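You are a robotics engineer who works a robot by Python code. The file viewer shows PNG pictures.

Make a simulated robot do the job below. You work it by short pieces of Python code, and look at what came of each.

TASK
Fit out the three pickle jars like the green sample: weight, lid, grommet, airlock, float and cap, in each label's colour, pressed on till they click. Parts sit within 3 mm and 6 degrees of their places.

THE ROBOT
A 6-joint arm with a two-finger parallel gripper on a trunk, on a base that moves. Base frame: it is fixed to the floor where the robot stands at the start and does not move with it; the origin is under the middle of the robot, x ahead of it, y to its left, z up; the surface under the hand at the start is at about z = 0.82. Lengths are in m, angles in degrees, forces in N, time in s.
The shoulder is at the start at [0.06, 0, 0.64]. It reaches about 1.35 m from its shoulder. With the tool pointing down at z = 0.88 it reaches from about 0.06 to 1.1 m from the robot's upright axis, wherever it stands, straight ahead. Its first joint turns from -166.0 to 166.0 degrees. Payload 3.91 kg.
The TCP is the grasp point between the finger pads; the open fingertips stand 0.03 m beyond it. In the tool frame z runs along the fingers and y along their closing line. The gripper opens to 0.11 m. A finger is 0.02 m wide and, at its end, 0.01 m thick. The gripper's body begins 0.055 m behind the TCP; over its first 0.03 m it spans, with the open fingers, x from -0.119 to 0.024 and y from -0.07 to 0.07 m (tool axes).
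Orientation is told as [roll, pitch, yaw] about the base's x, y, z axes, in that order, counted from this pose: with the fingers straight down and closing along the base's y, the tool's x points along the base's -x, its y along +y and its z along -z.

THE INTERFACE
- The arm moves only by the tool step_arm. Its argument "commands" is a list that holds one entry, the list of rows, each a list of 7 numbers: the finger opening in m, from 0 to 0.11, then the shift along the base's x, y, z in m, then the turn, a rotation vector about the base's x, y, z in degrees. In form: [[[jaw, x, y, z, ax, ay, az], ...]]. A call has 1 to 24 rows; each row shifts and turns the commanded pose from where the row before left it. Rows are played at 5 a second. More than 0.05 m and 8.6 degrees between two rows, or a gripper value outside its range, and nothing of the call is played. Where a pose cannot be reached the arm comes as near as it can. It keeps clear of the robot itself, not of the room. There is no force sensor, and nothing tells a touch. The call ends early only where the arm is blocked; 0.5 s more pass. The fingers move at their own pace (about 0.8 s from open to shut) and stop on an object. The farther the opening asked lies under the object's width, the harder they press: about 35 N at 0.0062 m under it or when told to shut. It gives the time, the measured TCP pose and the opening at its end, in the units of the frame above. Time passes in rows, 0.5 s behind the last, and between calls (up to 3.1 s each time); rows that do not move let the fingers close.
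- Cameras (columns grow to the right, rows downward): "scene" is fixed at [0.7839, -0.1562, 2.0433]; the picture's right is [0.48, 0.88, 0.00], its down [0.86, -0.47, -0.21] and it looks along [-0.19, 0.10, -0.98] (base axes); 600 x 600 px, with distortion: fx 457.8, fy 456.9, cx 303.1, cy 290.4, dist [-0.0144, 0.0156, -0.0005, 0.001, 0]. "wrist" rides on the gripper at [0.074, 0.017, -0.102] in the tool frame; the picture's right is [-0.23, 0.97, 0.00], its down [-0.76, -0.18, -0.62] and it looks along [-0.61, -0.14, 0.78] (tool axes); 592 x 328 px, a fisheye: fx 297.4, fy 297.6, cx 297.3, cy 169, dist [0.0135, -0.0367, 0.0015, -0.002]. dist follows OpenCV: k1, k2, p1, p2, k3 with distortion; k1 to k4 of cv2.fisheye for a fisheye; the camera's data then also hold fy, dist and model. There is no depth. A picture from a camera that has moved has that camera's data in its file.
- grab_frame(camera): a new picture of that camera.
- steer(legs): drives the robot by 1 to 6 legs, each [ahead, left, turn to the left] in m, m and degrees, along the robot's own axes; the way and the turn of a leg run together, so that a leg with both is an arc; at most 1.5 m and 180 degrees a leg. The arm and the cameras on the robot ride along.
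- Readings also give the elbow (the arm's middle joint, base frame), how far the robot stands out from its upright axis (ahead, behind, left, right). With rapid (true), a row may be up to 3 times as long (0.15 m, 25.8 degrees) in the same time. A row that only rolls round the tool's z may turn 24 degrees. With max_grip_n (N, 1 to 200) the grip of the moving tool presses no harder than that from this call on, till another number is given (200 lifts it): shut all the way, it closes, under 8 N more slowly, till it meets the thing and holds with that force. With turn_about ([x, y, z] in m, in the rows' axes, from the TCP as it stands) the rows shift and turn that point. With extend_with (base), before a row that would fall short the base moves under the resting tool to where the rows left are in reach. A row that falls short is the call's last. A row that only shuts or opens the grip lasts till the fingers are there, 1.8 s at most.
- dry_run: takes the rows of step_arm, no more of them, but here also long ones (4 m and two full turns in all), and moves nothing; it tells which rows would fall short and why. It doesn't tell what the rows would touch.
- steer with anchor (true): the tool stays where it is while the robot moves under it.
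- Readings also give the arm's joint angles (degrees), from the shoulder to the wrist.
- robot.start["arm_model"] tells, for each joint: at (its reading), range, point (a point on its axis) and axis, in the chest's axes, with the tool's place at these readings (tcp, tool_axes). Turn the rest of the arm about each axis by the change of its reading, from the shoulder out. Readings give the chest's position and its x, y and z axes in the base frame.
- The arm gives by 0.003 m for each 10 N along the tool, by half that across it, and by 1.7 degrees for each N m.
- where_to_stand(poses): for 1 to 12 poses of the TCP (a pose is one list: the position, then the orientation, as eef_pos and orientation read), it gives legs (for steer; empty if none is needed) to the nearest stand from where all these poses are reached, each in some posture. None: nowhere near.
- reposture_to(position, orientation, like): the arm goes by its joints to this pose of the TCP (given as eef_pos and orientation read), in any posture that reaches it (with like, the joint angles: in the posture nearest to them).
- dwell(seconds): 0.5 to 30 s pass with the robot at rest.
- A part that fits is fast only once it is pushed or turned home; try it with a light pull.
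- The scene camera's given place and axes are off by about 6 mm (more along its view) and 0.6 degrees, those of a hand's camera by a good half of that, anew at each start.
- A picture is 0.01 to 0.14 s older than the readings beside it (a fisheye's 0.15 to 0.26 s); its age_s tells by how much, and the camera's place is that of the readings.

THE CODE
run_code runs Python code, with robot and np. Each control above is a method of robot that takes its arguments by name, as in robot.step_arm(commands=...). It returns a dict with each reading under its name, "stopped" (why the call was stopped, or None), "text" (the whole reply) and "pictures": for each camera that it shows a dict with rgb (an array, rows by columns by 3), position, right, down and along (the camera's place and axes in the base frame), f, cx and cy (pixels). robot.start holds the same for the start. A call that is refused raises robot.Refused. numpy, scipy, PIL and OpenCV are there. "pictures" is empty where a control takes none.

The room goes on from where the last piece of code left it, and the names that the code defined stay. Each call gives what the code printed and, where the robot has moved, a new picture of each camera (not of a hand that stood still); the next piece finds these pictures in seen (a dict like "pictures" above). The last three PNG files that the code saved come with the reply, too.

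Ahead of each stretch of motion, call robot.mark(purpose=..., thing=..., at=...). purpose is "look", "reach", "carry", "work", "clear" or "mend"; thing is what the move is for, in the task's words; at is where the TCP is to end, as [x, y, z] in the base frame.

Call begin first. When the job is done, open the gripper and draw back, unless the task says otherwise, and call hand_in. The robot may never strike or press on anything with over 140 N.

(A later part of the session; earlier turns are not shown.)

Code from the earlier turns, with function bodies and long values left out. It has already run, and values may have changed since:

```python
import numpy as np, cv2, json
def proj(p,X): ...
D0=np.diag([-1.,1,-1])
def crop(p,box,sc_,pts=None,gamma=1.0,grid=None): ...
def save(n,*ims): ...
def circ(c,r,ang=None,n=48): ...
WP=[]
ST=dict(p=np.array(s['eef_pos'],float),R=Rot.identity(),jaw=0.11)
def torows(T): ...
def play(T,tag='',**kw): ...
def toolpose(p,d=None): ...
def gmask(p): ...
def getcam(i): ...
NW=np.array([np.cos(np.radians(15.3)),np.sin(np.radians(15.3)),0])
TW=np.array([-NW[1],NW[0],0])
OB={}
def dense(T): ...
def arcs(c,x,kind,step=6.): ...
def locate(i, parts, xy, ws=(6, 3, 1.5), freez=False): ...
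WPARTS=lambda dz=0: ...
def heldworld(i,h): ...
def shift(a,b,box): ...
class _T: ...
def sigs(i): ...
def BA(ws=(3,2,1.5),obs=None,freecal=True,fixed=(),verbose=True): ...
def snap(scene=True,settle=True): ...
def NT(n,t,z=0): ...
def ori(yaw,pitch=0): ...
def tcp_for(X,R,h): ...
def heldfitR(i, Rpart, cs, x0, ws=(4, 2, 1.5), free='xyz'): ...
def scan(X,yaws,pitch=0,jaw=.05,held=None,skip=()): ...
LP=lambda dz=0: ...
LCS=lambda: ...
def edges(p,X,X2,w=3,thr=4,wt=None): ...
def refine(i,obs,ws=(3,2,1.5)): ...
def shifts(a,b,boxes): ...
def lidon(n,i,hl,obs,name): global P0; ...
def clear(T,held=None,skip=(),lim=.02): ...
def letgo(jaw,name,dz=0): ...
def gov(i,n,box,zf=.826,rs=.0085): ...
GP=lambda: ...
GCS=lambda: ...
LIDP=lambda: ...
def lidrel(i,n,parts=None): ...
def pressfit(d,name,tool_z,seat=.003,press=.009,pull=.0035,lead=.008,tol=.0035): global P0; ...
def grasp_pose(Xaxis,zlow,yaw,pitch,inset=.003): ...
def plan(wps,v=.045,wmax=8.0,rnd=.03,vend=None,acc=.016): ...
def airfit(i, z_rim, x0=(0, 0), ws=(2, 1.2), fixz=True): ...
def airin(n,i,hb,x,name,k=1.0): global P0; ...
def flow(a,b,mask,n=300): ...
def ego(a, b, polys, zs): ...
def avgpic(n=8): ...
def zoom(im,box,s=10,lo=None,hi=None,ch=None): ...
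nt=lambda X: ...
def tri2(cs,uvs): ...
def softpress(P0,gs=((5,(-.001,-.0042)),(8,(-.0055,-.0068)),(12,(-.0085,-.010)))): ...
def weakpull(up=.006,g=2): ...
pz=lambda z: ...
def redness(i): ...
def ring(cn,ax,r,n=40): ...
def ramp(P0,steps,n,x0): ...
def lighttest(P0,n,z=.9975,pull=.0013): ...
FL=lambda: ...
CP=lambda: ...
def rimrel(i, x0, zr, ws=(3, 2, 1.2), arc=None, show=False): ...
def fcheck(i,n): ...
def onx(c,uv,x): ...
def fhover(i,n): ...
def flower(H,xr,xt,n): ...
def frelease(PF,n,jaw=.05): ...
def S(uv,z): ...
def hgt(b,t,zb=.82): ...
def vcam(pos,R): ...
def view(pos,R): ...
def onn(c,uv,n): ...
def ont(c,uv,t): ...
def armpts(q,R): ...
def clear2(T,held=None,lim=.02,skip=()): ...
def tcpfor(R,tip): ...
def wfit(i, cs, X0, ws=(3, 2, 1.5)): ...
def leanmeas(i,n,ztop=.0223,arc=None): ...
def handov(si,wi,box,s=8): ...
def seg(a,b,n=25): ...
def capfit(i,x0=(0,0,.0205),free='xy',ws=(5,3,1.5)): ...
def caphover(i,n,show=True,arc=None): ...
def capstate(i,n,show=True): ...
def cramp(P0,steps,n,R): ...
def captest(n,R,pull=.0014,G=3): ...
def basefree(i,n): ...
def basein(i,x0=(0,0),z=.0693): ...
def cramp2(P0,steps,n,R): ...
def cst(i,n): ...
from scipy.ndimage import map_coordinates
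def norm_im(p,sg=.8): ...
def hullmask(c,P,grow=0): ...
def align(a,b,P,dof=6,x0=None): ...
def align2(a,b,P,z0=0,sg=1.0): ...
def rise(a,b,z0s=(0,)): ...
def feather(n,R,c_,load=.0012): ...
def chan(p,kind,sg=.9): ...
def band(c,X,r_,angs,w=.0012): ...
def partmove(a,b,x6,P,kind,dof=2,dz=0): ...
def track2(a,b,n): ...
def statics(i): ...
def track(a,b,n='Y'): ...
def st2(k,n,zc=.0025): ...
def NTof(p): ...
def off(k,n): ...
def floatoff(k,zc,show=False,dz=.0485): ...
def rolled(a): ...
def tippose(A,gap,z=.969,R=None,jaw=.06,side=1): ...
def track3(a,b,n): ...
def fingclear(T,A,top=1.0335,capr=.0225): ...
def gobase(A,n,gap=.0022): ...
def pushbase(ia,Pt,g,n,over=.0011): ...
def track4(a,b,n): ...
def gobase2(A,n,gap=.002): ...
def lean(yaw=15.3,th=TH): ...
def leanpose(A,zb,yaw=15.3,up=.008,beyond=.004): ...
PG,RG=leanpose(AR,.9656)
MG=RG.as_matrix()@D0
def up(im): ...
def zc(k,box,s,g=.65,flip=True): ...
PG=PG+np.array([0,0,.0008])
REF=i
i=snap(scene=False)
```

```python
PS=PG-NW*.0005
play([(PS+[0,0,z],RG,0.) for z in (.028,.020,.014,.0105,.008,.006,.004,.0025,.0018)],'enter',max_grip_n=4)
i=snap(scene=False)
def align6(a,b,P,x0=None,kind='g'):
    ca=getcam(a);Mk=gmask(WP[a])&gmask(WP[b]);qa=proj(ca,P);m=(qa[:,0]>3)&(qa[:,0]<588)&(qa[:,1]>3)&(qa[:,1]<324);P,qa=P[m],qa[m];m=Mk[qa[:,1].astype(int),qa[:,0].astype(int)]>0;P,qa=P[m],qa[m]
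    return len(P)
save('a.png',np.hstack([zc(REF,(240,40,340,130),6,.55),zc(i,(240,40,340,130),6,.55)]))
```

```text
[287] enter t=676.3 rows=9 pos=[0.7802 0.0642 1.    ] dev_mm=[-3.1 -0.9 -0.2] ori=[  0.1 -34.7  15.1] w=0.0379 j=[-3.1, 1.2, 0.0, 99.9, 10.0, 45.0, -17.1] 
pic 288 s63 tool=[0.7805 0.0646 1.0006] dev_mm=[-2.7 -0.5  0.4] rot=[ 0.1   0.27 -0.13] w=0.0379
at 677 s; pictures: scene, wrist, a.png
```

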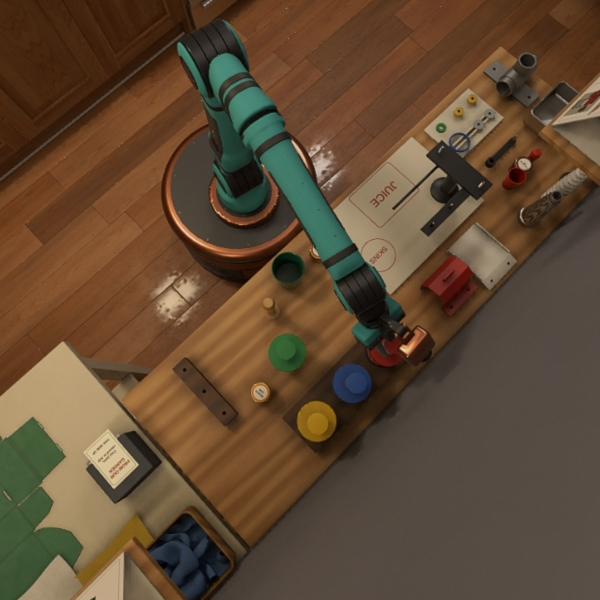

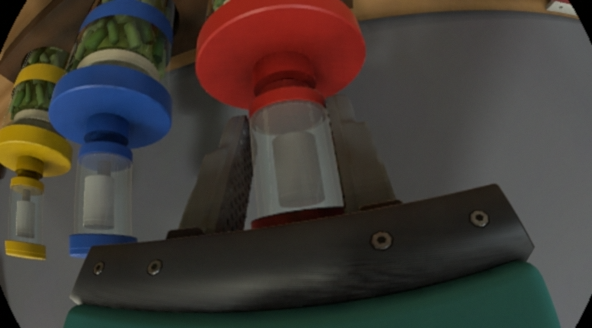

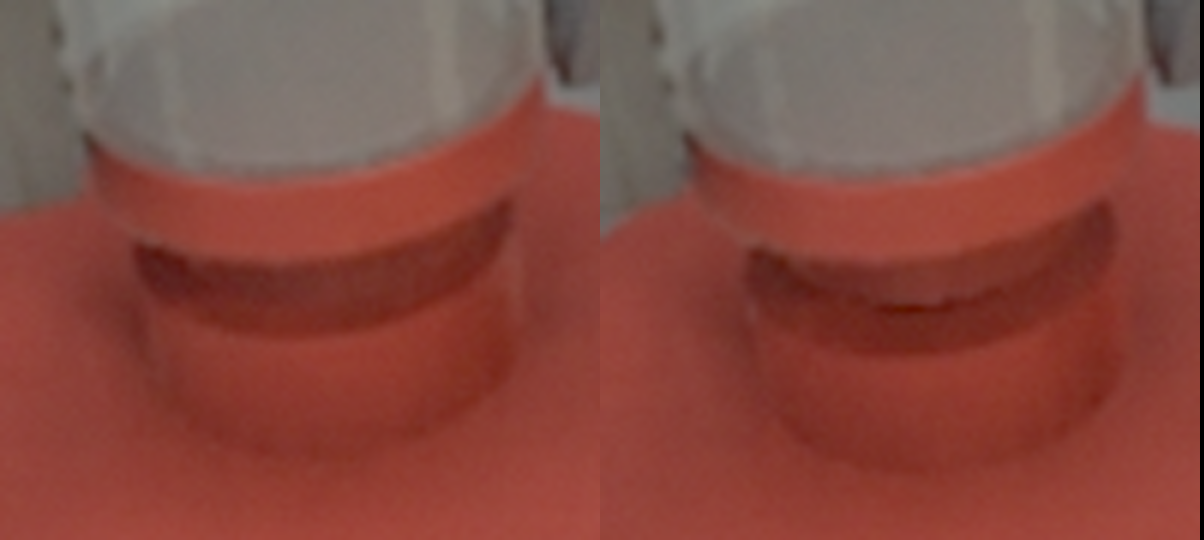

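```python
def pressrows(PS,R,zs,h=NW,Fmax=20.,z0=.0006):
    T=[]
    for z in zs:
        F=np.clip((z0-z)/.00026,0,Fmax);T.append((PS+[0,0,z]+h*F*.00006,R,0.))
    return T
robot.mark(purpose='work',thing='red grommet',at=list(np.round(PS,3)))
T=pressrows(PS,RG,(.0018,.0018,.0008,-.0004,-.0015,-.0026,-.0037,-.0048,-.0058,-.0062,-.0062,-.0062))
play(T,'low press',max_grip_n=10)
i=snap(scene=False,settle=False)
save('a.png',np.hstack([zc(REF,(240,40,340,130),6,.55),zc(i,(240,40,340,130),6,.55)]))
```

```text
[288] low press t=679.3 rows=12 pos=[0.7809 0.063  0.9976] dev_mm=[-3.5 -2.4  5.4] ori=[ -0.2 -35.1  15.3] w=0.0374 j=[-3.1, 1.3, 0.0, 100.3, 10.0, 44.1, -17.3] 
pic 289 s63 tool=[0.781  0.0639 0.9985] dev_mm=[-3.4 -1.5  6.3] rot=[-0.06 -0.12 -0.06] w=0.0374
at 679 s; pictures: scene, wrist, a.png
```

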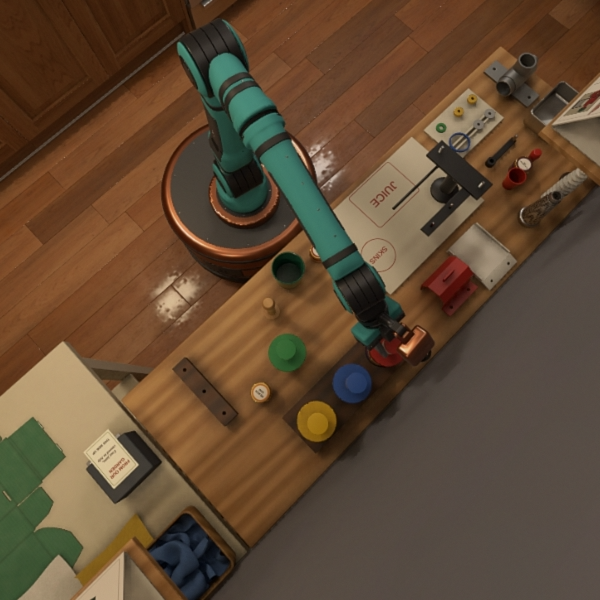

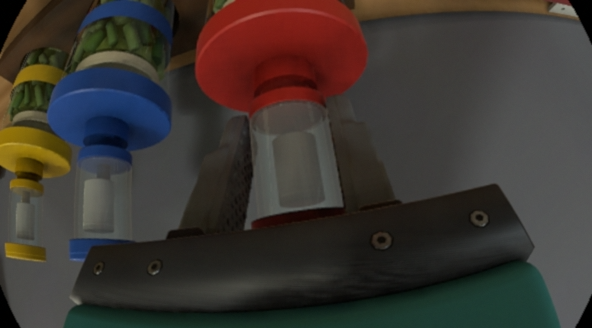

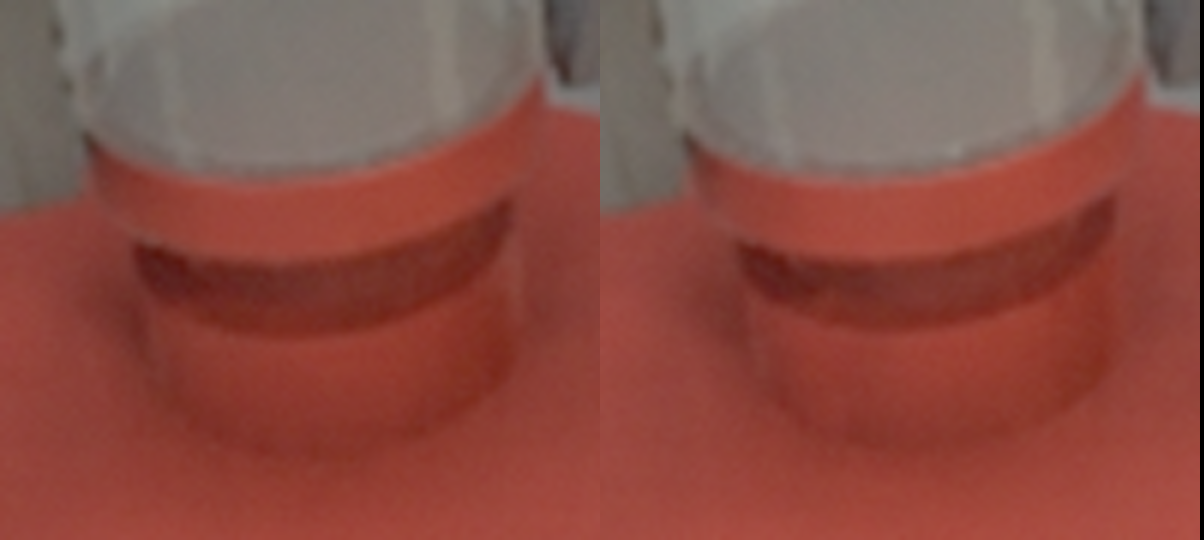

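```python
play(pressrows(PS,RG,(-.0045,-.002,-.0004),z0=-.0002),'ease',max_grip_n=10)
i1=snap(scene=False)
play([(PS+[0,0,z]-NW*z*.23,RG,0.) for z in (.0003,.001,.0016)],'light pull',max_grip_n=10)
i2=snap(scene=False)
BX={'collar':(262,66,308,76),'lidnear':(250,8,330,24),'base':(262,85,315,104),'blue':(60,60,165,150)}
shifts(i1-1,i1,BX);shifts(i1,i2,BX)
save('a.png',np.hstack([zc(k,(240,40,340,130),5,.55) for k in (i1-1,i1,i2)]))
```

```text
[289] ease t=680.1 rows=3 pos=[0.781  0.063  0.9977] dev_mm=[-2.3 -2.1 -0.3] ori=[ -0.1 -35.   15.3] w=0.0374 j=[-3.1, 1.2, 0.0, 100.3, 10.0, 44.3, -17.2] 
pic 290 s63 tool=[0.7806 0.0631 0.9986] dev_mm=[-2.7 -2.   0.6] rot=[ 0.01  0.13 -0.06] w=0.0374
[290] light pull t=681.3 rows=3 pos=[0.7809 0.0636 0.9984] dev_mm=[-2.  -1.4 -1.6] ori=[  0.  -34.9  15.2] w=0.0374 j=[-3.1, 1.2, 0.0, 100.2, 9.9, 44.6, -17.2] 
pic 291 s63 tool=[0.78   0.0632 0.9999] dev_mm=[-2.9 -1.8 -0.1] rot=[-0.02  0.1  -0.12] w=0.0374
289 290 [('collar', array([-0.3 , -0.44])), ('lidnear', array([ 0.32, -0.1 ])), ('base', array([-0.01, -0.14])), ('blue', array([ 0.64, -0.23]))]
290 291 [('collar', array([-0.4 , -2.91])), ('lidnear', array([-0.68, -2.06])), ('base', array([-0.09, -0.02])), ('blue', array([ 0.64, -1.79]))]
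at 682 s; pictures: scene, wrist, a.png
```

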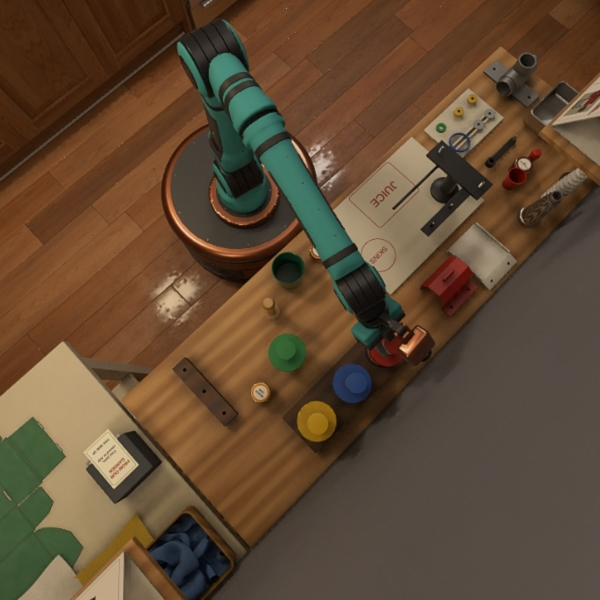

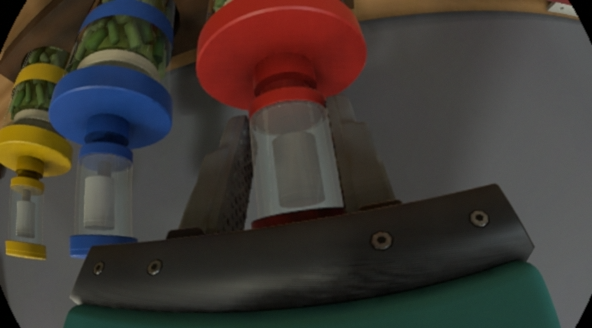

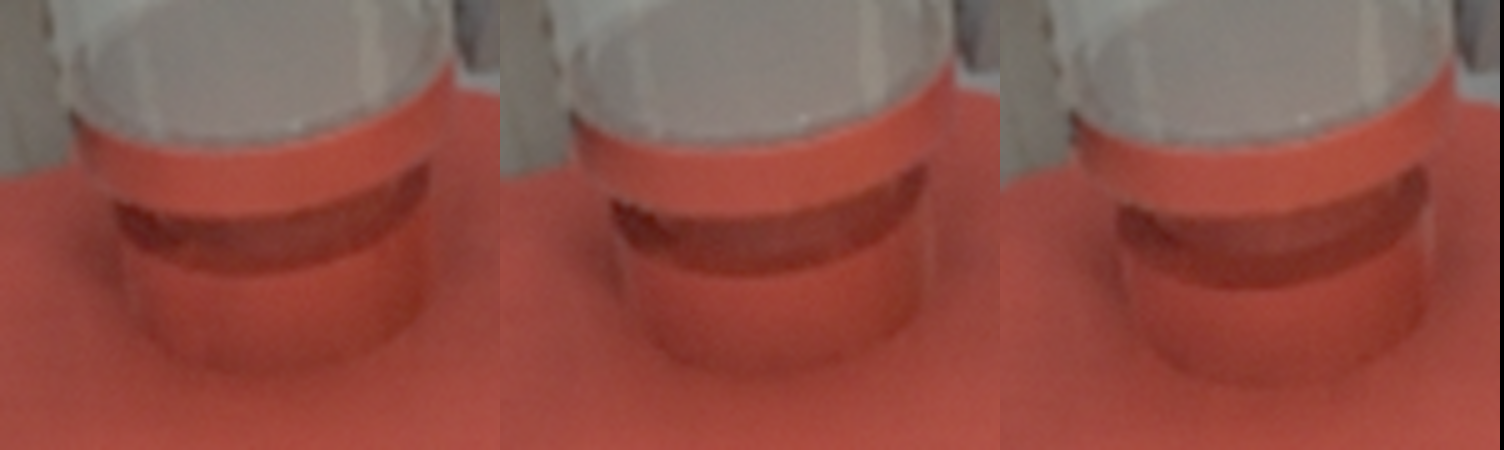

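```python
def heldlean(T,skip=(),lim=.02,dz=(-.055,.037)):
    w={}
    for k,(q,R,j) in enumerate(T):
        M=R.as_matrix()@D0;h=M[:,2].copy();h[2]=0;h/=np.linalg.norm(h);A=q+h*.0128
        X=np.vstack([circ((A[0],A[1],q[2]+z),r_,n=16) for z,r_ in((-.055,.004),(-.046,.009),(-.039,.0125),(-.032,.019),(0,.019),(.024,.0225),(.035,.0225))])
        for n,(x,y,r_,z) in OB.items():
            if n in skip: continue
            a=np.hypot(X[:,0]-x,X[:,1]-y)-r_;b=X[:,2]-z;d=np.where((a>0)&(b>0),np.hypot(a,b),np.maximum(a,b)).min()
            if d<lim and d<w.get(n,(9,))[0]:w[n]=(round(float(d),4),k)
    return w
OB.pop('aRj',None)
def ntp(n,t,z): return NW*n+TW*t+np.array([0,0,z])
NS=.58
PE=ntp(NS-.0128+.003,-.5725-.006,.8815)
T=plan([(PS+[0,0,.075],RG,0.),(PS-NW*.04-TW*.04+[0,0,.125],RG,0.),(PE+TW*.03+[0,0,.24],RG,0.),(PE-TW*.004+[0,0,.10],RG,0.),(PE-TW*.003+[0,0,.03],RG,0.),(PE+[0,0,.004],RG,0.)],v=.045,acc=.011,rnd=.05,vend=.006)
print(len(T),clear(dense(T),skip=('jR','jRc')),heldlean(dense(T),skip=('jR',)))
print(robot.dry_run(commands=[torows(T[:24])])['text'])
print(np.round([t[0] for t in T],3))
```

```text
22 {('fingers', 'rack4'): (0.0078, 43), ('fingers', 'rack5'): (0.0111, 43)} {'jRc': (-0.0137, 0), 'rack4': (0.0025, 43), 'rack5': (0.0038, 43), 'rack3': (0.0139, 43), 'rack6': (0.0171, 43)}
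every row is in reach
[[ 0.783  0.065  1.011]
 [ 0.783  0.065  1.032]
 [ 0.781  0.062  1.063]
 [ 0.77   0.042  1.097]
 [ 0.756  0.008  1.119]
 [ 0.748 -0.034  1.123]
 [ 0.741 -0.076  1.123]
 [ 0.735 -0.119  1.123]
 [ 0.728 -0.161  1.123]
 [ 0.722 -0.204  1.122]
 [ 0.715 -0.246  1.122]
 [ 0.709 -0.289  1.122]
 [ 0.702 -0.331  1.122]
 [ 0.697 -0.371  1.108]
 [ 0.698 -0.39   1.071]
 [ 0.701 -0.4    1.029]
 [ 0.703 -0.409  0.987]
 [ 0.704 -0.411  0.952]
 [ 0.703 -0.411  0.925]
 [ 0.703 -0.41   0.904]
 [ 0.703 -0.408  0.891]
 [ 0.703 -0.408  0.886]]
at 682 s; pictures: scene, wrist
```

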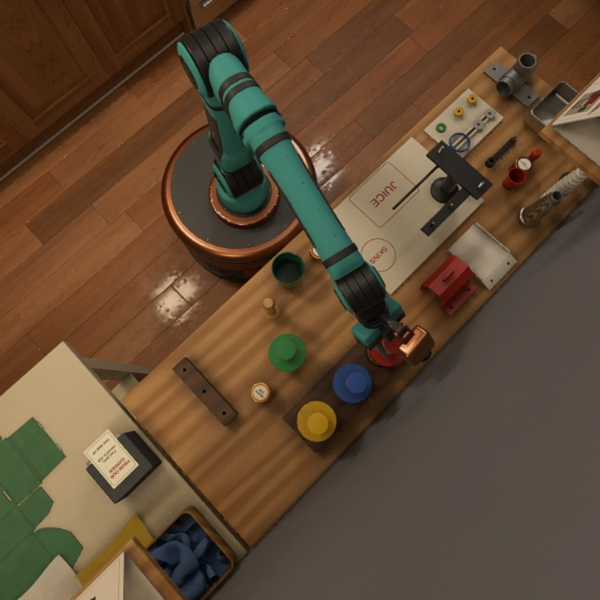

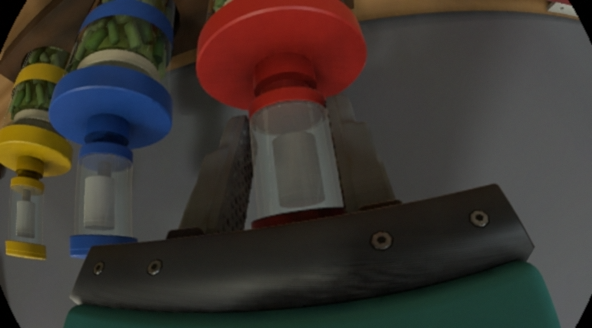

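```python
robot.mark(purpose='mend',thing='red grommet',at=list(np.round(PE,3)))
play(T,'to rack edge',max_grip_n=12)
i=snap(scene=False)
c=getcam(i);t,R=toolpose(WP[i]);A=t+NW*.0128
edge=np.array([ntp(n,-.561,.846) for n in np.arange(.46,.645,.005)]);edge2=np.array([ntp(n,-.517,.846) for n in np.arange(.46,.645,.005)])
holes=np.vstack([circ((x,y,.846),.005,n=16) for x,y in ((0.591,-0.397),(0.6633,-0.3774),(0.736,-0.3577))])
parts=np.vstack([circ((A[0],A[1],t[2]+z),r_,n=24) for z,r_ in((-.0395,.0124),(-.0461,.0086),(-.031,.0186))])
save('a.png',up(crop(WP[i],(200,0,420,160),5,pts=[proj(c,edge),proj(c,edge2),proj(c,holes),proj(c,parts)],gamma=.6)))
save('b.png',zc(i,(200,0,420,160),5,.6))
```

```text
[291] to rack edge t=687.5 rows=22 pos=[ 0.6999 -0.4094  0.8842] dev_mm=[-2.7 -1.9 -1.3] ori=[  0.  -35.   15.1] w=0.0374 j=[39.9, 10.8, 0.0, 100.7, 36.3, 52.6, -73.7] 
pic 292 s63 tool=[ 0.6998 -0.408   0.8848] dev_mm=[-2.8 -0.5 -0.7] rot=[ 0.02  0.08 -0.11] w=0.0374
at 688 s; pictures: scene, wrist, a.png, b.png
```

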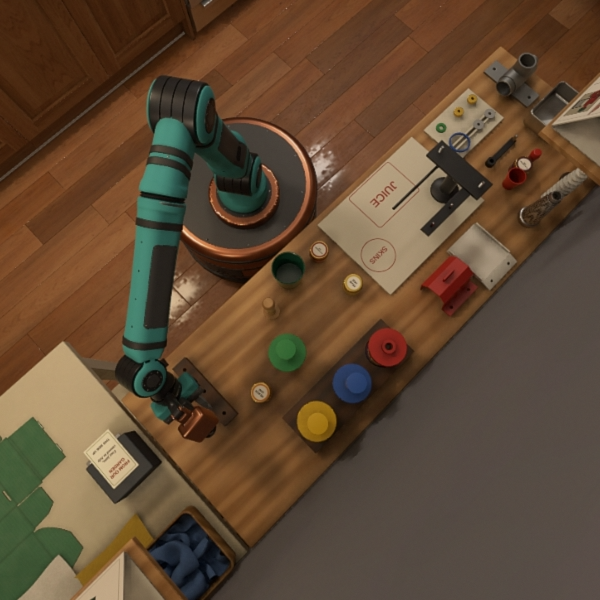

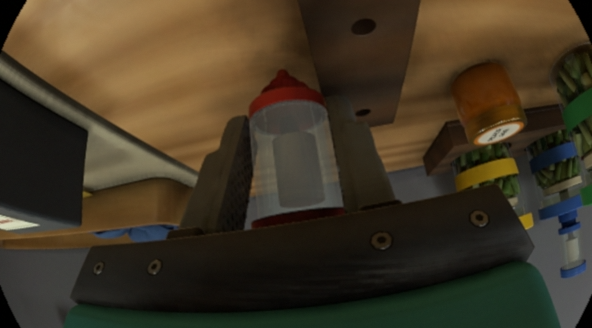

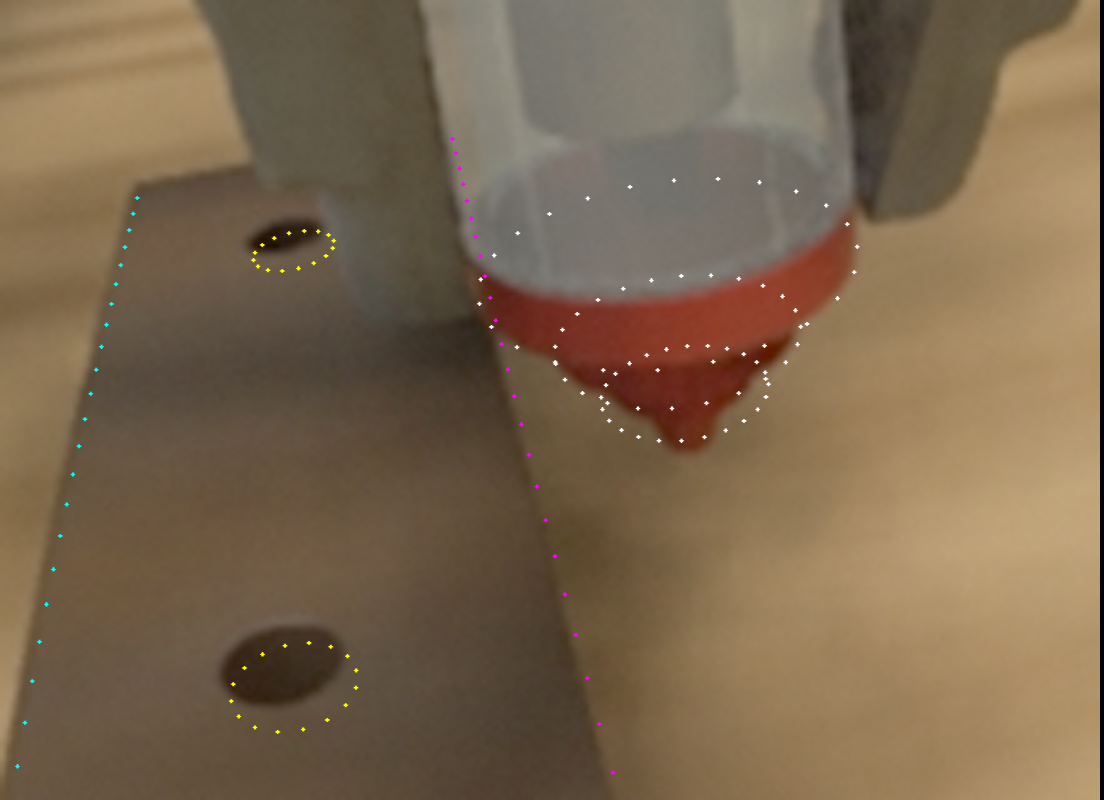

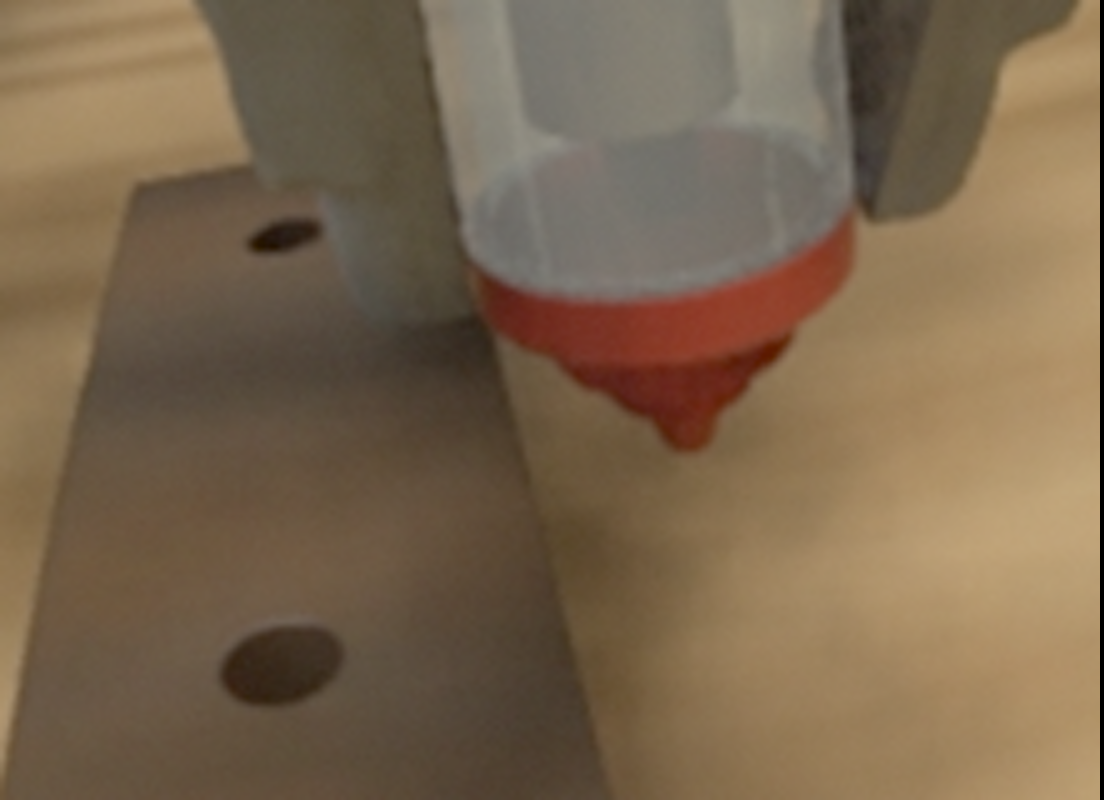

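```python
def merid(k,A,r_,z0,z1,kind='g',half=25):
    c=getcam(k);v=c['position'][:2]-A[:2];a0=np.arctan2(v[1],v[0]);a=a0+np.radians(np.linspace(-half,half,11))
    im=WP[k]['rgb'].astype(float);g=np.log(im[...,0]+8)-np.log(im[...,1]+8) if kind=='c' else np.log(im.mean(2)+8)
    zs=np.arange(z0,z1,.0001);p=np.array([map_coordinates(g,proj(c,np.c_[A[0]+r_*np.cos(a),A[1]+r_*np.sin(a),np.full(11,z)])[:,::-1].T,order=3).mean() for z in zs])
    d=np.gradient(p);pk=[(round(zs[j],4),round(d[j]*100,1)) for j in range(2,len(d)-2) if abs(d[j])>=abs(d[j-2:j+3]).max() and abs(d[j])>.35*abs(d).max()]
    return [(float(a_),float(b_)) for a_,b_ in pk]
for k in (286,289,290,291,288,287,292):
    t,R=toolpose(WP[k]);h=R[:,2].copy();h[2]=0;h/=np.linalg.norm(h);A=t+h*.0128;dz=t[2]-.9985
    f=lambda L:[(round(z-dz,4),s) for z,s in L]
    print(k,'tcp z',round(t[2],4),'r19',f(merid(k,A,.019,.962+dz,.979+dz)),'\n    cap',f(merid(k,A,.0223,1.015+dz,1.026+dz)),'collar',merid(k,A,.0158,.955,.963) if k not in(287,292) else '', 'flange',f(merid(k,A,.0125,.956+dz,.9625+dz)),'plug',f(merid(k,A,.0086,.949+dz,.957+dz,'c',60)),'tip',f(merid(k,A,.002,.938+dz,.952+dz,'c')))
save('a.png',np.hstack([zc(k,(252,58,322,108),11,.5) for k in (287,292)]))
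```

```text
286 tcp z 0.9986 r19 [(np.float64(0.968), 4.1), (np.float64(0.9741), 1.5), (np.float64(0.9763), 1.9)] 
    cap [(np.float64(1.022), -22.1), (np.float64(1.0256), 8.3)] collar [(0.959, -2.9)] flange [(np.float64(0.9565), -2.8)] plug [(np.float64(0.9534), 0.6), (np.float64(0.9544), -0.7), (np.float64(0.9566), -0.8)] tip [(np.float64(0.9392), -1.0), (np.float64(0.9441), -0.6), (np.float64(0.946), 0.8), (np.float64(0.9476), -1.0), (np.float64(0.949), 1.6), (np.float64(0.9501), -1.0), (np.float64(0.9507), -0.8)]
289 tcp z 0.9985 r19 [(np.float64(0.9683), 4.2), (np.float64(0.9743), 1.8), (np.float64(0.9765), 2.0)] 
    cap [(np.float64(1.0221), -22.2)] collar [(0.9597, -3.0)] flange [(np.float64(0.9573), -3.0)] plug [(np.float64(0.9545), 0.5), (np.float64(0.9563), -0.8)] tip [(np.float64(0.9388), -0.7), (np.float64(0.95), 1.8), (np.float64(0.951), -1.0)]
290 tcp z 0.9986 r19 [(np.float64(0.9682), 4.1), (np.float64(0.9743), 1.5), (np.float64(0.9763), 2.1)] 
    cap [(np.float64(1.0222), -21.5), (np.float64(1.0256), 8.2)] collar [(0.9596, -3.3)] flange [(np.float64(0.957), -3.3)] plug [(np.float64(0.9562), -1.3)] tip [(np.float64(0.95), 2.2), (np.float64(0.9509), -1.3)]
291 tcp z 0.9999 r19 [(np.float64(0.9683), 3.7), (np.float64(0.9743), 1.6), (np.float64(0.9764), 2.0)] 
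    cap [(np.float64(1.0222), -21.9), (np.float64(1.0256), 7.8)] collar [(0.9593, -3.4)] flange [(np.float64(0.9595), 1.4)] plug [(np.float64(0.9524), 0.7), (np.float64(0.9535), -0.7), (np.float64(0.9565), -1.3)] tip [(np.float64(0.9436), -0.5), (np.float64(0.9467), -0.6), (np.float64(0.9479), 1.4), (np.float64(0.9489), -1.0), (np.float64(0.95), -0.8)]
288 tcp z 1.0006 r19 [(np.float64(0.9633), -1.8), (np.float64(0.9642), 2.5), (np.float64(0.9682), 3.6), (np.float64(0.974), 1.3), (np.float64(0.9763), 2.0)] 
    cap [(np.float64(1.022), -22.0)] collar [(0.9592, -3.2)] flange [(np.float64(0.9586), -2.3), (np.float64(0.9596), 4.1)] plug [(np.float64(0.9525), -1.0), (np.float64(0.9558), 1.1), (np.float64(0.9567), -2.8)] tip [(np.float64(0.9467), 1.5), (np.float64(0.9479), -1.3), (np.float64(0.9512), 3.2)]
287 tcp z 1.0325 r19 [(np.float64(0.9623), -1.0), (np.float64(0.9652), -1.4), (np.float64(0.9683), 2.5), (np.float64(0.974), 1.1), (np.float64(0.9763), 1.6)] 
    cap [(np.float64(1.022), -21.6), (np.float64(1.0256), 7.9)] collar  flange [(np.float64(0.9575), -1.7)] plug [(np.float64(0.9496), -2.6), (np.float64(0.955), 3.2)] tip [(np.float64(0.9443), -0.8), (np.float64(0.946), 1.2), (np.float64(0.9497), 0.8), (np.float64(0.9507), -0.6)]
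292 tcp z 0.8848 r19 [(np.float64(0.9626), -1.5), (np.float64(0.9654), -2.2), (np.float64(0.968), 3.9), (np.float64(0.9745), 3.2), (np.float64(0.9755), 1.9)] 
    cap [(np.float64(1.0222), -22.9), (np.float64(1.0255), 9.2)] collar  flange [(np.float64(0.9582), -2.4), (np.float64(0.9597), 0.9)] plug [(np.float64(0.9512), 1.1), (np.float64(0.9555), 3.1)] tip [(np.float64(0.9463), 5.3)]
at 688 s; pictures: a.png
```

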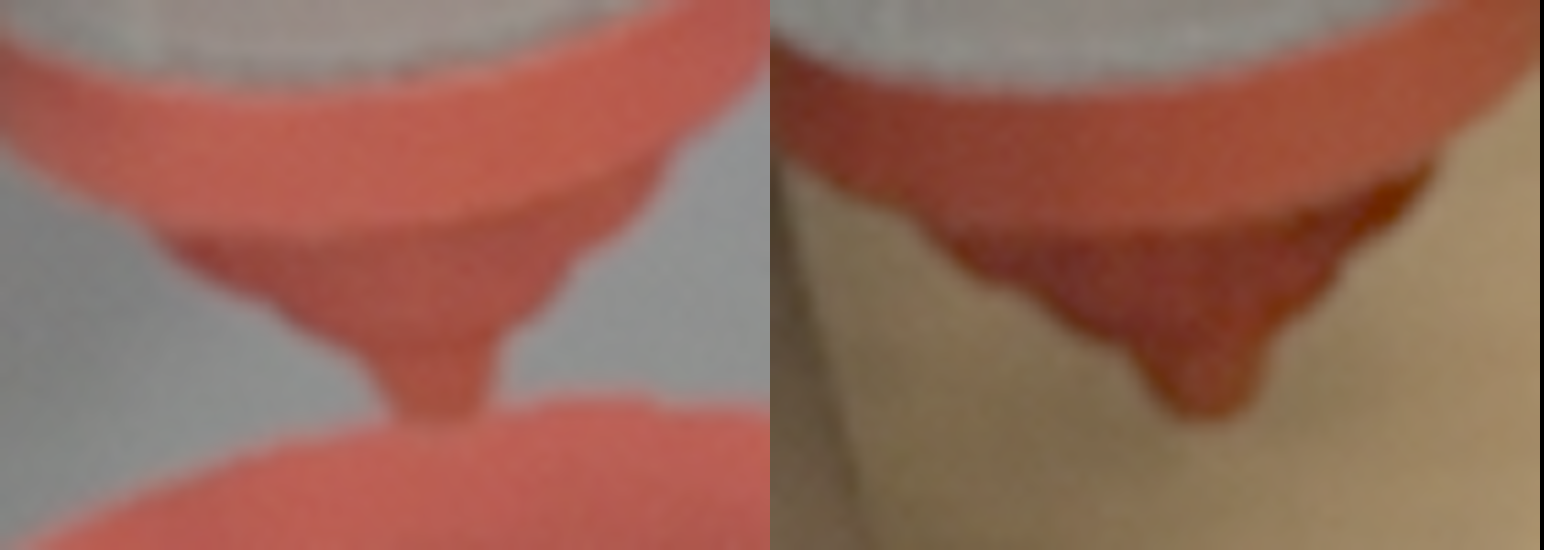

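```python
def edgefit(k,t0,z,ns):
    c=getcam(k);g=np.log(WP[k]['rgb'].astype(float).mean(2)+8);ts=np.arange(t0-.004,t0+.004,.0001)
    p=np.array([map_coordinates(g,proj(c,np.array([ntp(n,t,z) for n in ns]))[:,::-1].T,order=3).mean() for t in ts]);d=np.abs(np.gradient(p));return round(float(ts[d.argmax()]),4)
def holefit(k,n0,t0,z,r_=.0046,w=.004):
    c=getcam(k);g=np.log(WP[k]['rgb'].astype(float).mean(2)+8);best=None
    for dn in np.arange(-w,w,.0002):
        for dt in np.arange(-w/2,w/2,.0002):
            X=ntp(n0+dn,t0+dt,z);f=lambda r:map_coordinates(g,proj(c,circ(X,r,n=24))[:,::-1].T,order=1).mean();s=f(r_+.0007)-f(r_-.0007)
            if best is None or s>best[0]:best=(s,n0+dn,t0+dt)
    return np.round(best,4)
t,R=toolpose(WP[292]);print('axis',NTof(t+NW*.0128))
for z in(.846,.847,.848,.849):
    print(z,edgefit(292,-.561,z,np.arange(.525,.565,.002)),edgefit(292,-.517,z,np.arange(.525,.565,.002)),edgefit(292,-.517,z,np.arange(.59,.635,.002)),holefit(292,.5405,-.539,z),holefit(292,.616,-.539,z))
```

```text
axis (0.5801794165131138, -0.5781958788819428)
0.846 -0.5606 -0.5158 -0.5159 [ 0.7179  0.5429 -0.538 ] [ 0.6103  0.6198 -0.5382]
0.847 -0.5606 -0.5138 -0.5164 [ 0.7288  0.5417 -0.5382] [ 0.6072  0.6178 -0.5384]
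0.848 -0.5605 -0.5169 -0.5169 [ 0.7385  0.5407 -0.5386] [ 0.6015  0.6158 -0.5388]
0.849 -0.5605 -0.5153 -0.5174 [ 0.7471  0.5395 -0.5388] [ 0.5957  0.6138 -0.539 ]
at 688 s; pictures: none, as the robot has not moved
```

```python
nE=NTof(PE)[0]
def EP(t,dz=0.): return ntp(nE-dz*.2,t,.8813+dz)
robot.mark(purpose='mend',thing='red grommet',at=list(np.round(EP(-.573),3)))
T=[(EP(-.578,.002),RG,0.),(EP(-.5765),RG,0.),(EP(-.574),RG,0.),(EP(-.572),RG,0.),(EP(-.570),RG,0.),(EP(-.568),RG,0.),(EP(-.568),RG,0.)]+[(EP(-.568,d),RG,0.) for d in (.0013,.0026,.004)]
play(T,'lean, draw up',max_grip_n=200)
i=snap(scene=False,settle=False)
save('a.png',np.hstack([zc(k,(242,52,342,132),7,.5) for k in (292,i)]))
```

```text
[292] lean, draw up t=690.0 rows=10 pos=[ 0.6978 -0.4025  0.8809] dev_mm=[-1.3 -4.9 -4.4] ori=[ -1.1 -34.9  15.5] w=0.0371 j=[39.4, 9.9, 0.0, 102.1, 35.9, 51.0, -73.5] 
pic 293 s63 tool=[ 0.6978 -0.4022  0.8808] dev_mm=[-1.3 -4.6 -4.5] rot=[-0.9  -0.05 -0.47] w=0.0371
at 690 s; pictures: scene, wrist, a.png
```

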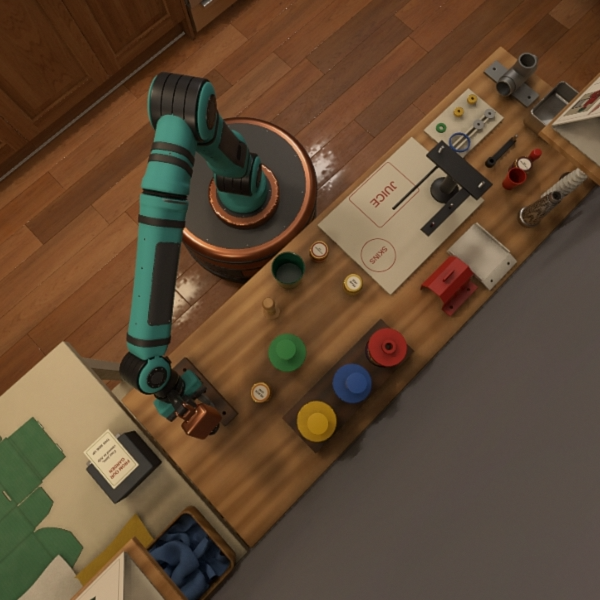

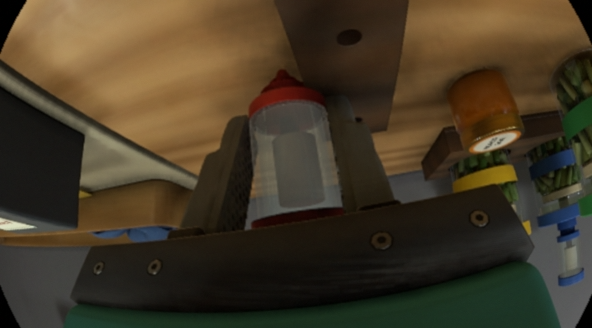

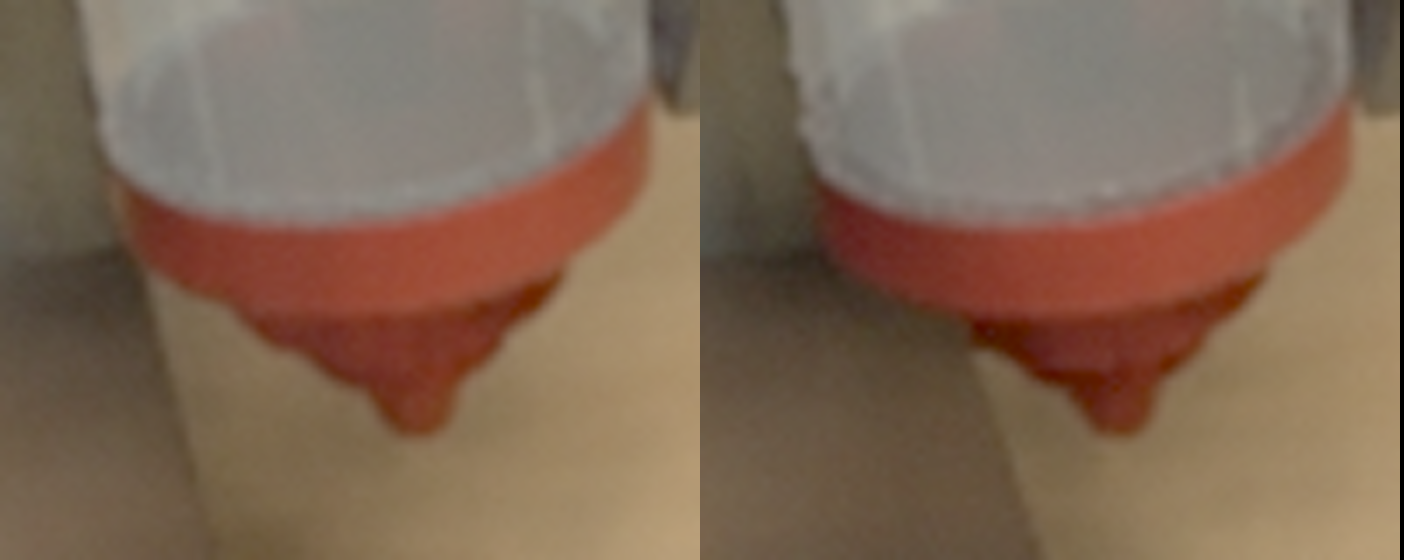

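```python
play([(EP(-.5676,.0046),RG,0.),(EP(-.5673,.0052),RG,0.),(EP(-.5673,.0058),RG,0.)],'draw up')
i=snap(scene=False,settle=False)
save('a.png',np.hstack([zc(k,(242,52,342,132),7,.5) for k in (i-1,i)]))
```

```text
[293] draw up t=690.7 rows=3 pos=[ 0.6978 -0.4014  0.8827] dev_mm=[-0.8 -4.4 -4.4] ori=[ -1.2 -34.8  15.5] w=0.0371 j=[39.3, 9.8, 0.0, 102.0, 35.7, 51.1, -73.2] 
pic 294 s63 tool=[ 0.6977 -0.4004  0.8839] dev_mm=[-0.9 -3.4 -3.2] rot=[-1.05  0.04 -0.43] w=0.0371
at 691 s; pictures: scene, wrist, a.png
```

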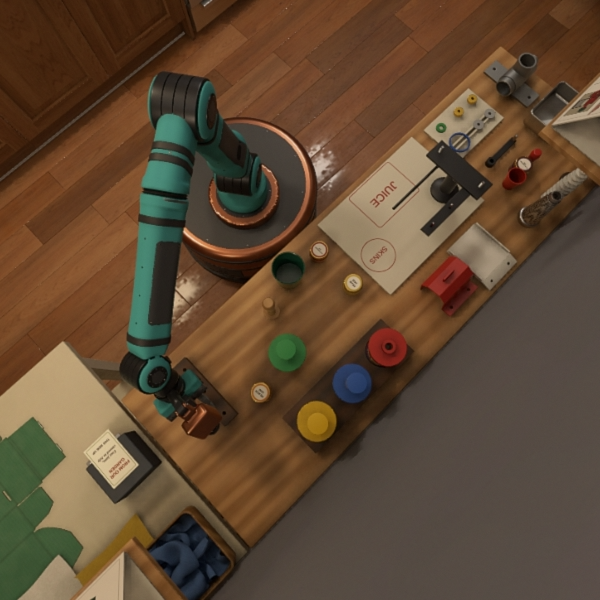

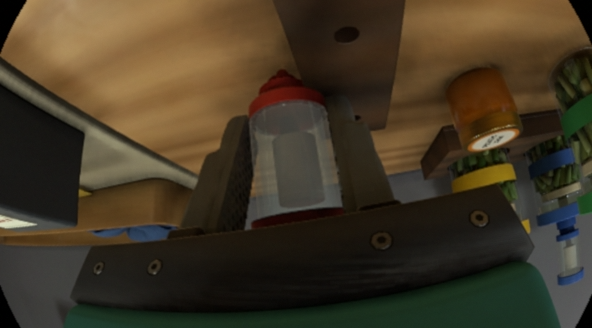

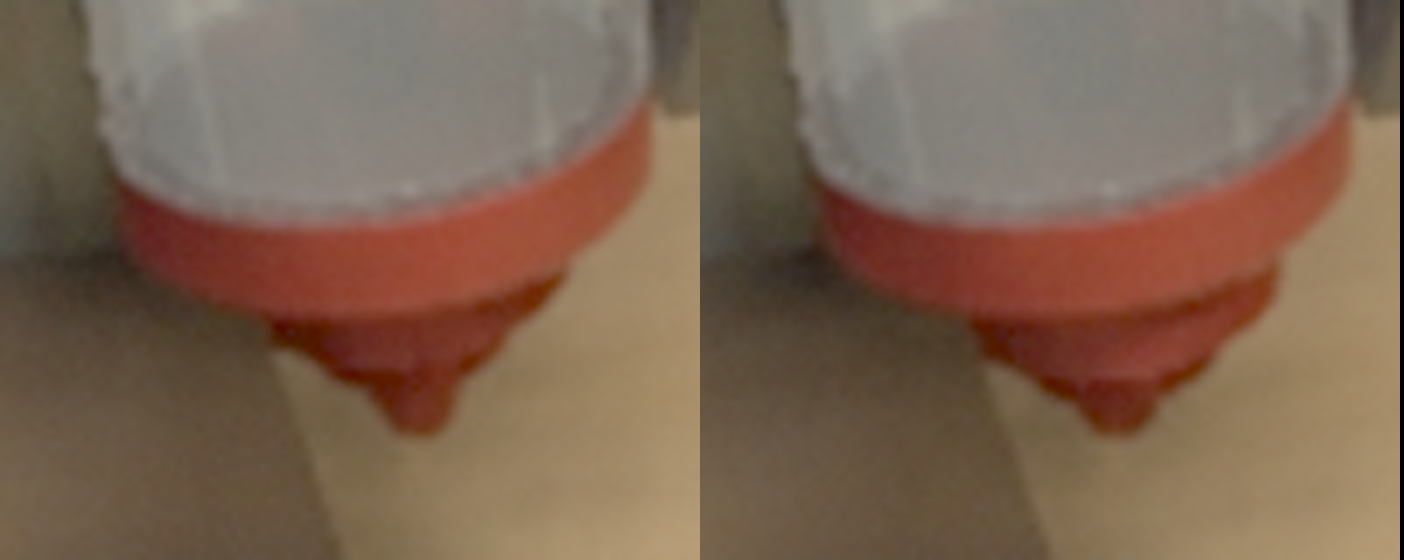

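```python
T=[(EP(-.5673,.0068),RG,0.),(EP(-.5673,.0072),RG,0.),(EP(-.5685,.0062),RG,0.),(EP(-.570,.0050),RG,0.),(EP(-.5714,.004),RG,0.),(EP(-.5714,.002),RG,0.),(EP(-.5714,0.),RG,0.),(EP(-.5716,-.0005),RG,0.),(EP(-.573,-.0005),RG,0.),(EP(-.5745,-.0005),RG,0.),(EP(-.5755,-.0005),RG,0.)]
play(T,'ease, lower')
i=snap(scene=False)
save('a.png',zc(i,(222,22,362,232),5,.55))
```

```text
[294] ease, lower t=693.3 rows=11 pos=[ 0.6987 -0.4064  0.8817] dev_mm=[-3.2 -1.8  0.9] ori=[  0.2 -34.9  15.2] w=0.0368 j=[39.8, 10.7, 0.0, 101.3, 36.5, 52.3, -73.9] 
pic 295 s63 tool=[ 0.6989 -0.4057  0.8818] dev_mm=[-3.1 -1.   1. ] rot=[ 0.04  0.15 -0.01] w=0.0368
at 694 s; pictures: scene, wrist, a.png
```

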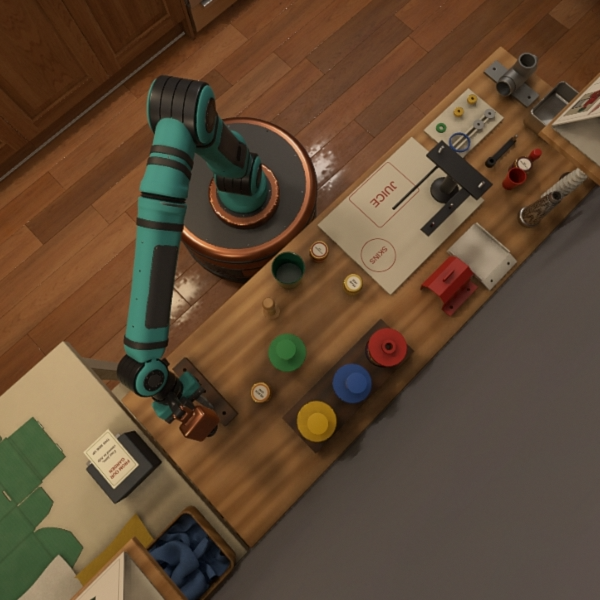

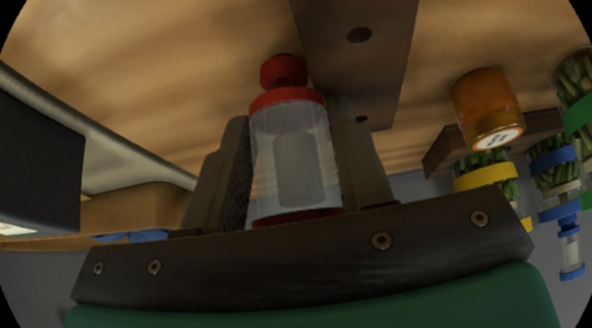

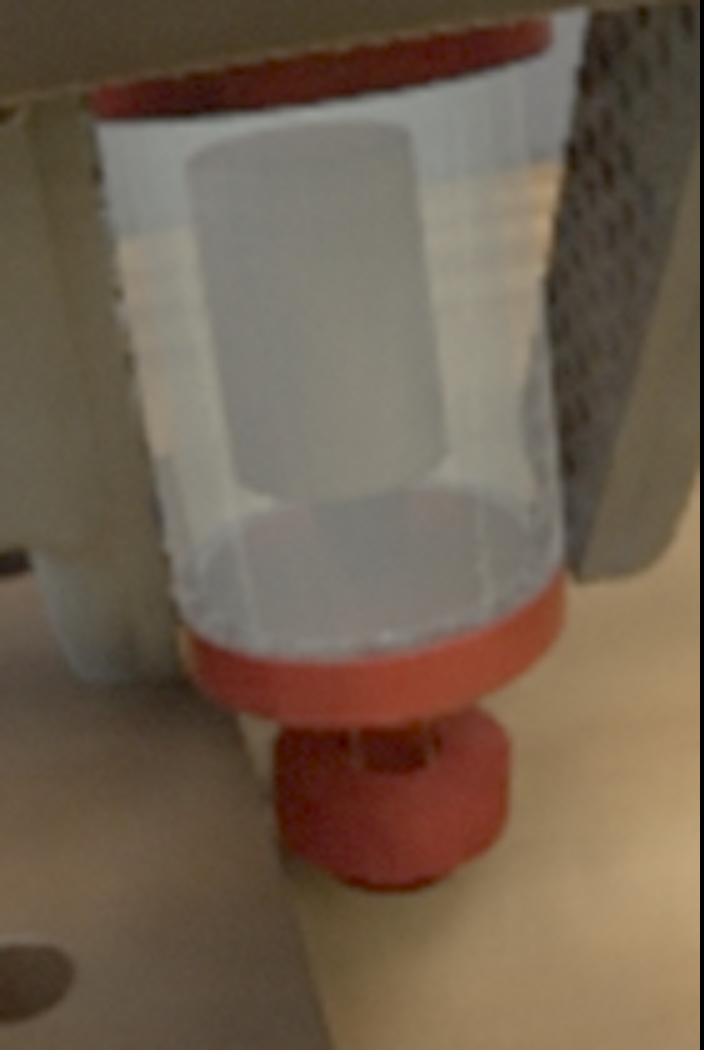

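```python
t,R=toolpose(WP[295]);GRM=t+NW*.0128;GRM[2]=.8336;print('grommet',GRM,NTof(GRM))
P0=ST['p'].copy();H1=ntp(.4653-.0128+.003,-.5388-.0002,.907)
robot.mark(purpose='mend',thing='red airlock',at=list(np.round(H1-[0,0,.028],3)))
T=plan([(P0+[0,0,.036],RG,0.),(H1+[0,0,.014],RG,0.),(H1,RG,0.)],v=.03,acc=.006,rnd=.02,vend=.004)
print(len(T),clear(dense(T)),robot.dry_run(commands=[torows(T)])['text']);print(np.round([NTof(t[0])+(t[0][2],) for t in T],3))
```

```text
grommet [ 0.7112 -0.4023  0.8336] (0.5798636177359379, -0.5756899778165077)
11 {('fingers', 'rack4'): (0.0052, 0), ('fingers', 'rack5'): (0.008, 0)} every row is in reach
[[ 0.57  -0.576  0.886]
 [ 0.57  -0.576  0.897]
 [ 0.566 -0.574  0.913]
 [ 0.546 -0.568  0.918]
 [ 0.521 -0.56   0.919]
 [ 0.499 -0.553  0.919]
 [ 0.481 -0.547  0.92 ]
 [ 0.466 -0.542  0.921]
 [ 0.456 -0.539  0.918]
 [ 0.456 -0.539  0.911]
 [ 0.456 -0.539  0.907]]
at 694 s; pictures: scene, wrist
```

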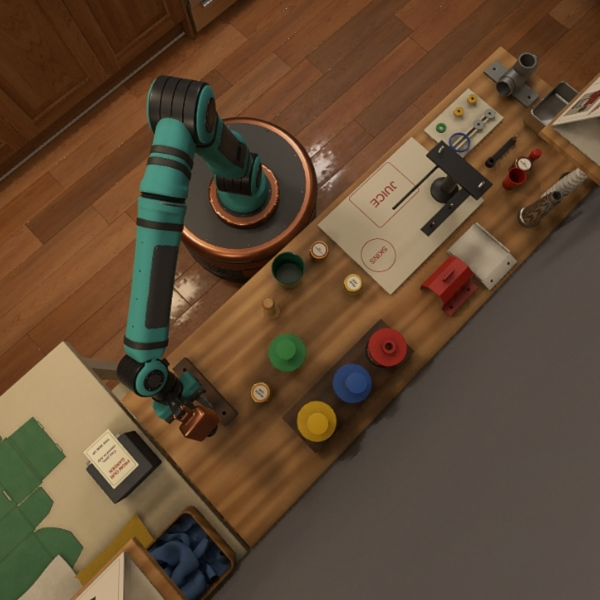

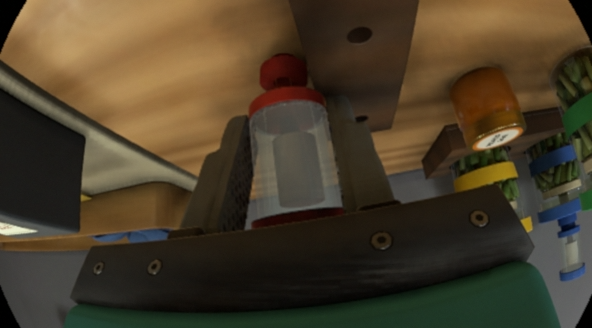

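```python
play(T,'over hole',max_grip_n=10)
i=snap(scene=False)
t,R=toolpose(WP[i]);print('axis',NTof(t+NW*.0128),'hole',holefit(i,.4653,-.5388,.848,w=.003),holefit(i,.5407,-.5388,.848,w=.003))
save('a.png',zc(i,(232,22,352,122),8,.55))
```

```text
[295] over hole t=696.5 rows=11 pos=[ 0.5793 -0.4014  0.907 ] dev_mm=[-2.3 -1.7  0. ] ori=[  0.3 -34.7  15.1] w=0.0376 j=[46.9, 1.7, 0.0, 109.4, 37.1, 57.1, -79.6] 
pic 296 s63 tool=[ 0.5788 -0.4012  0.9074] dev_mm=[-2.8 -1.5  0.4] rot=[ 0.15  0.3  -0.02] w=0.0376
axis (0.46522844895283966, -0.5397123669693328) hole [ 0.5922  0.4655 -0.5393] [ 0.0022  0.5399 -0.5375]
at 697 s; pictures: scene, wrist, a.png
```

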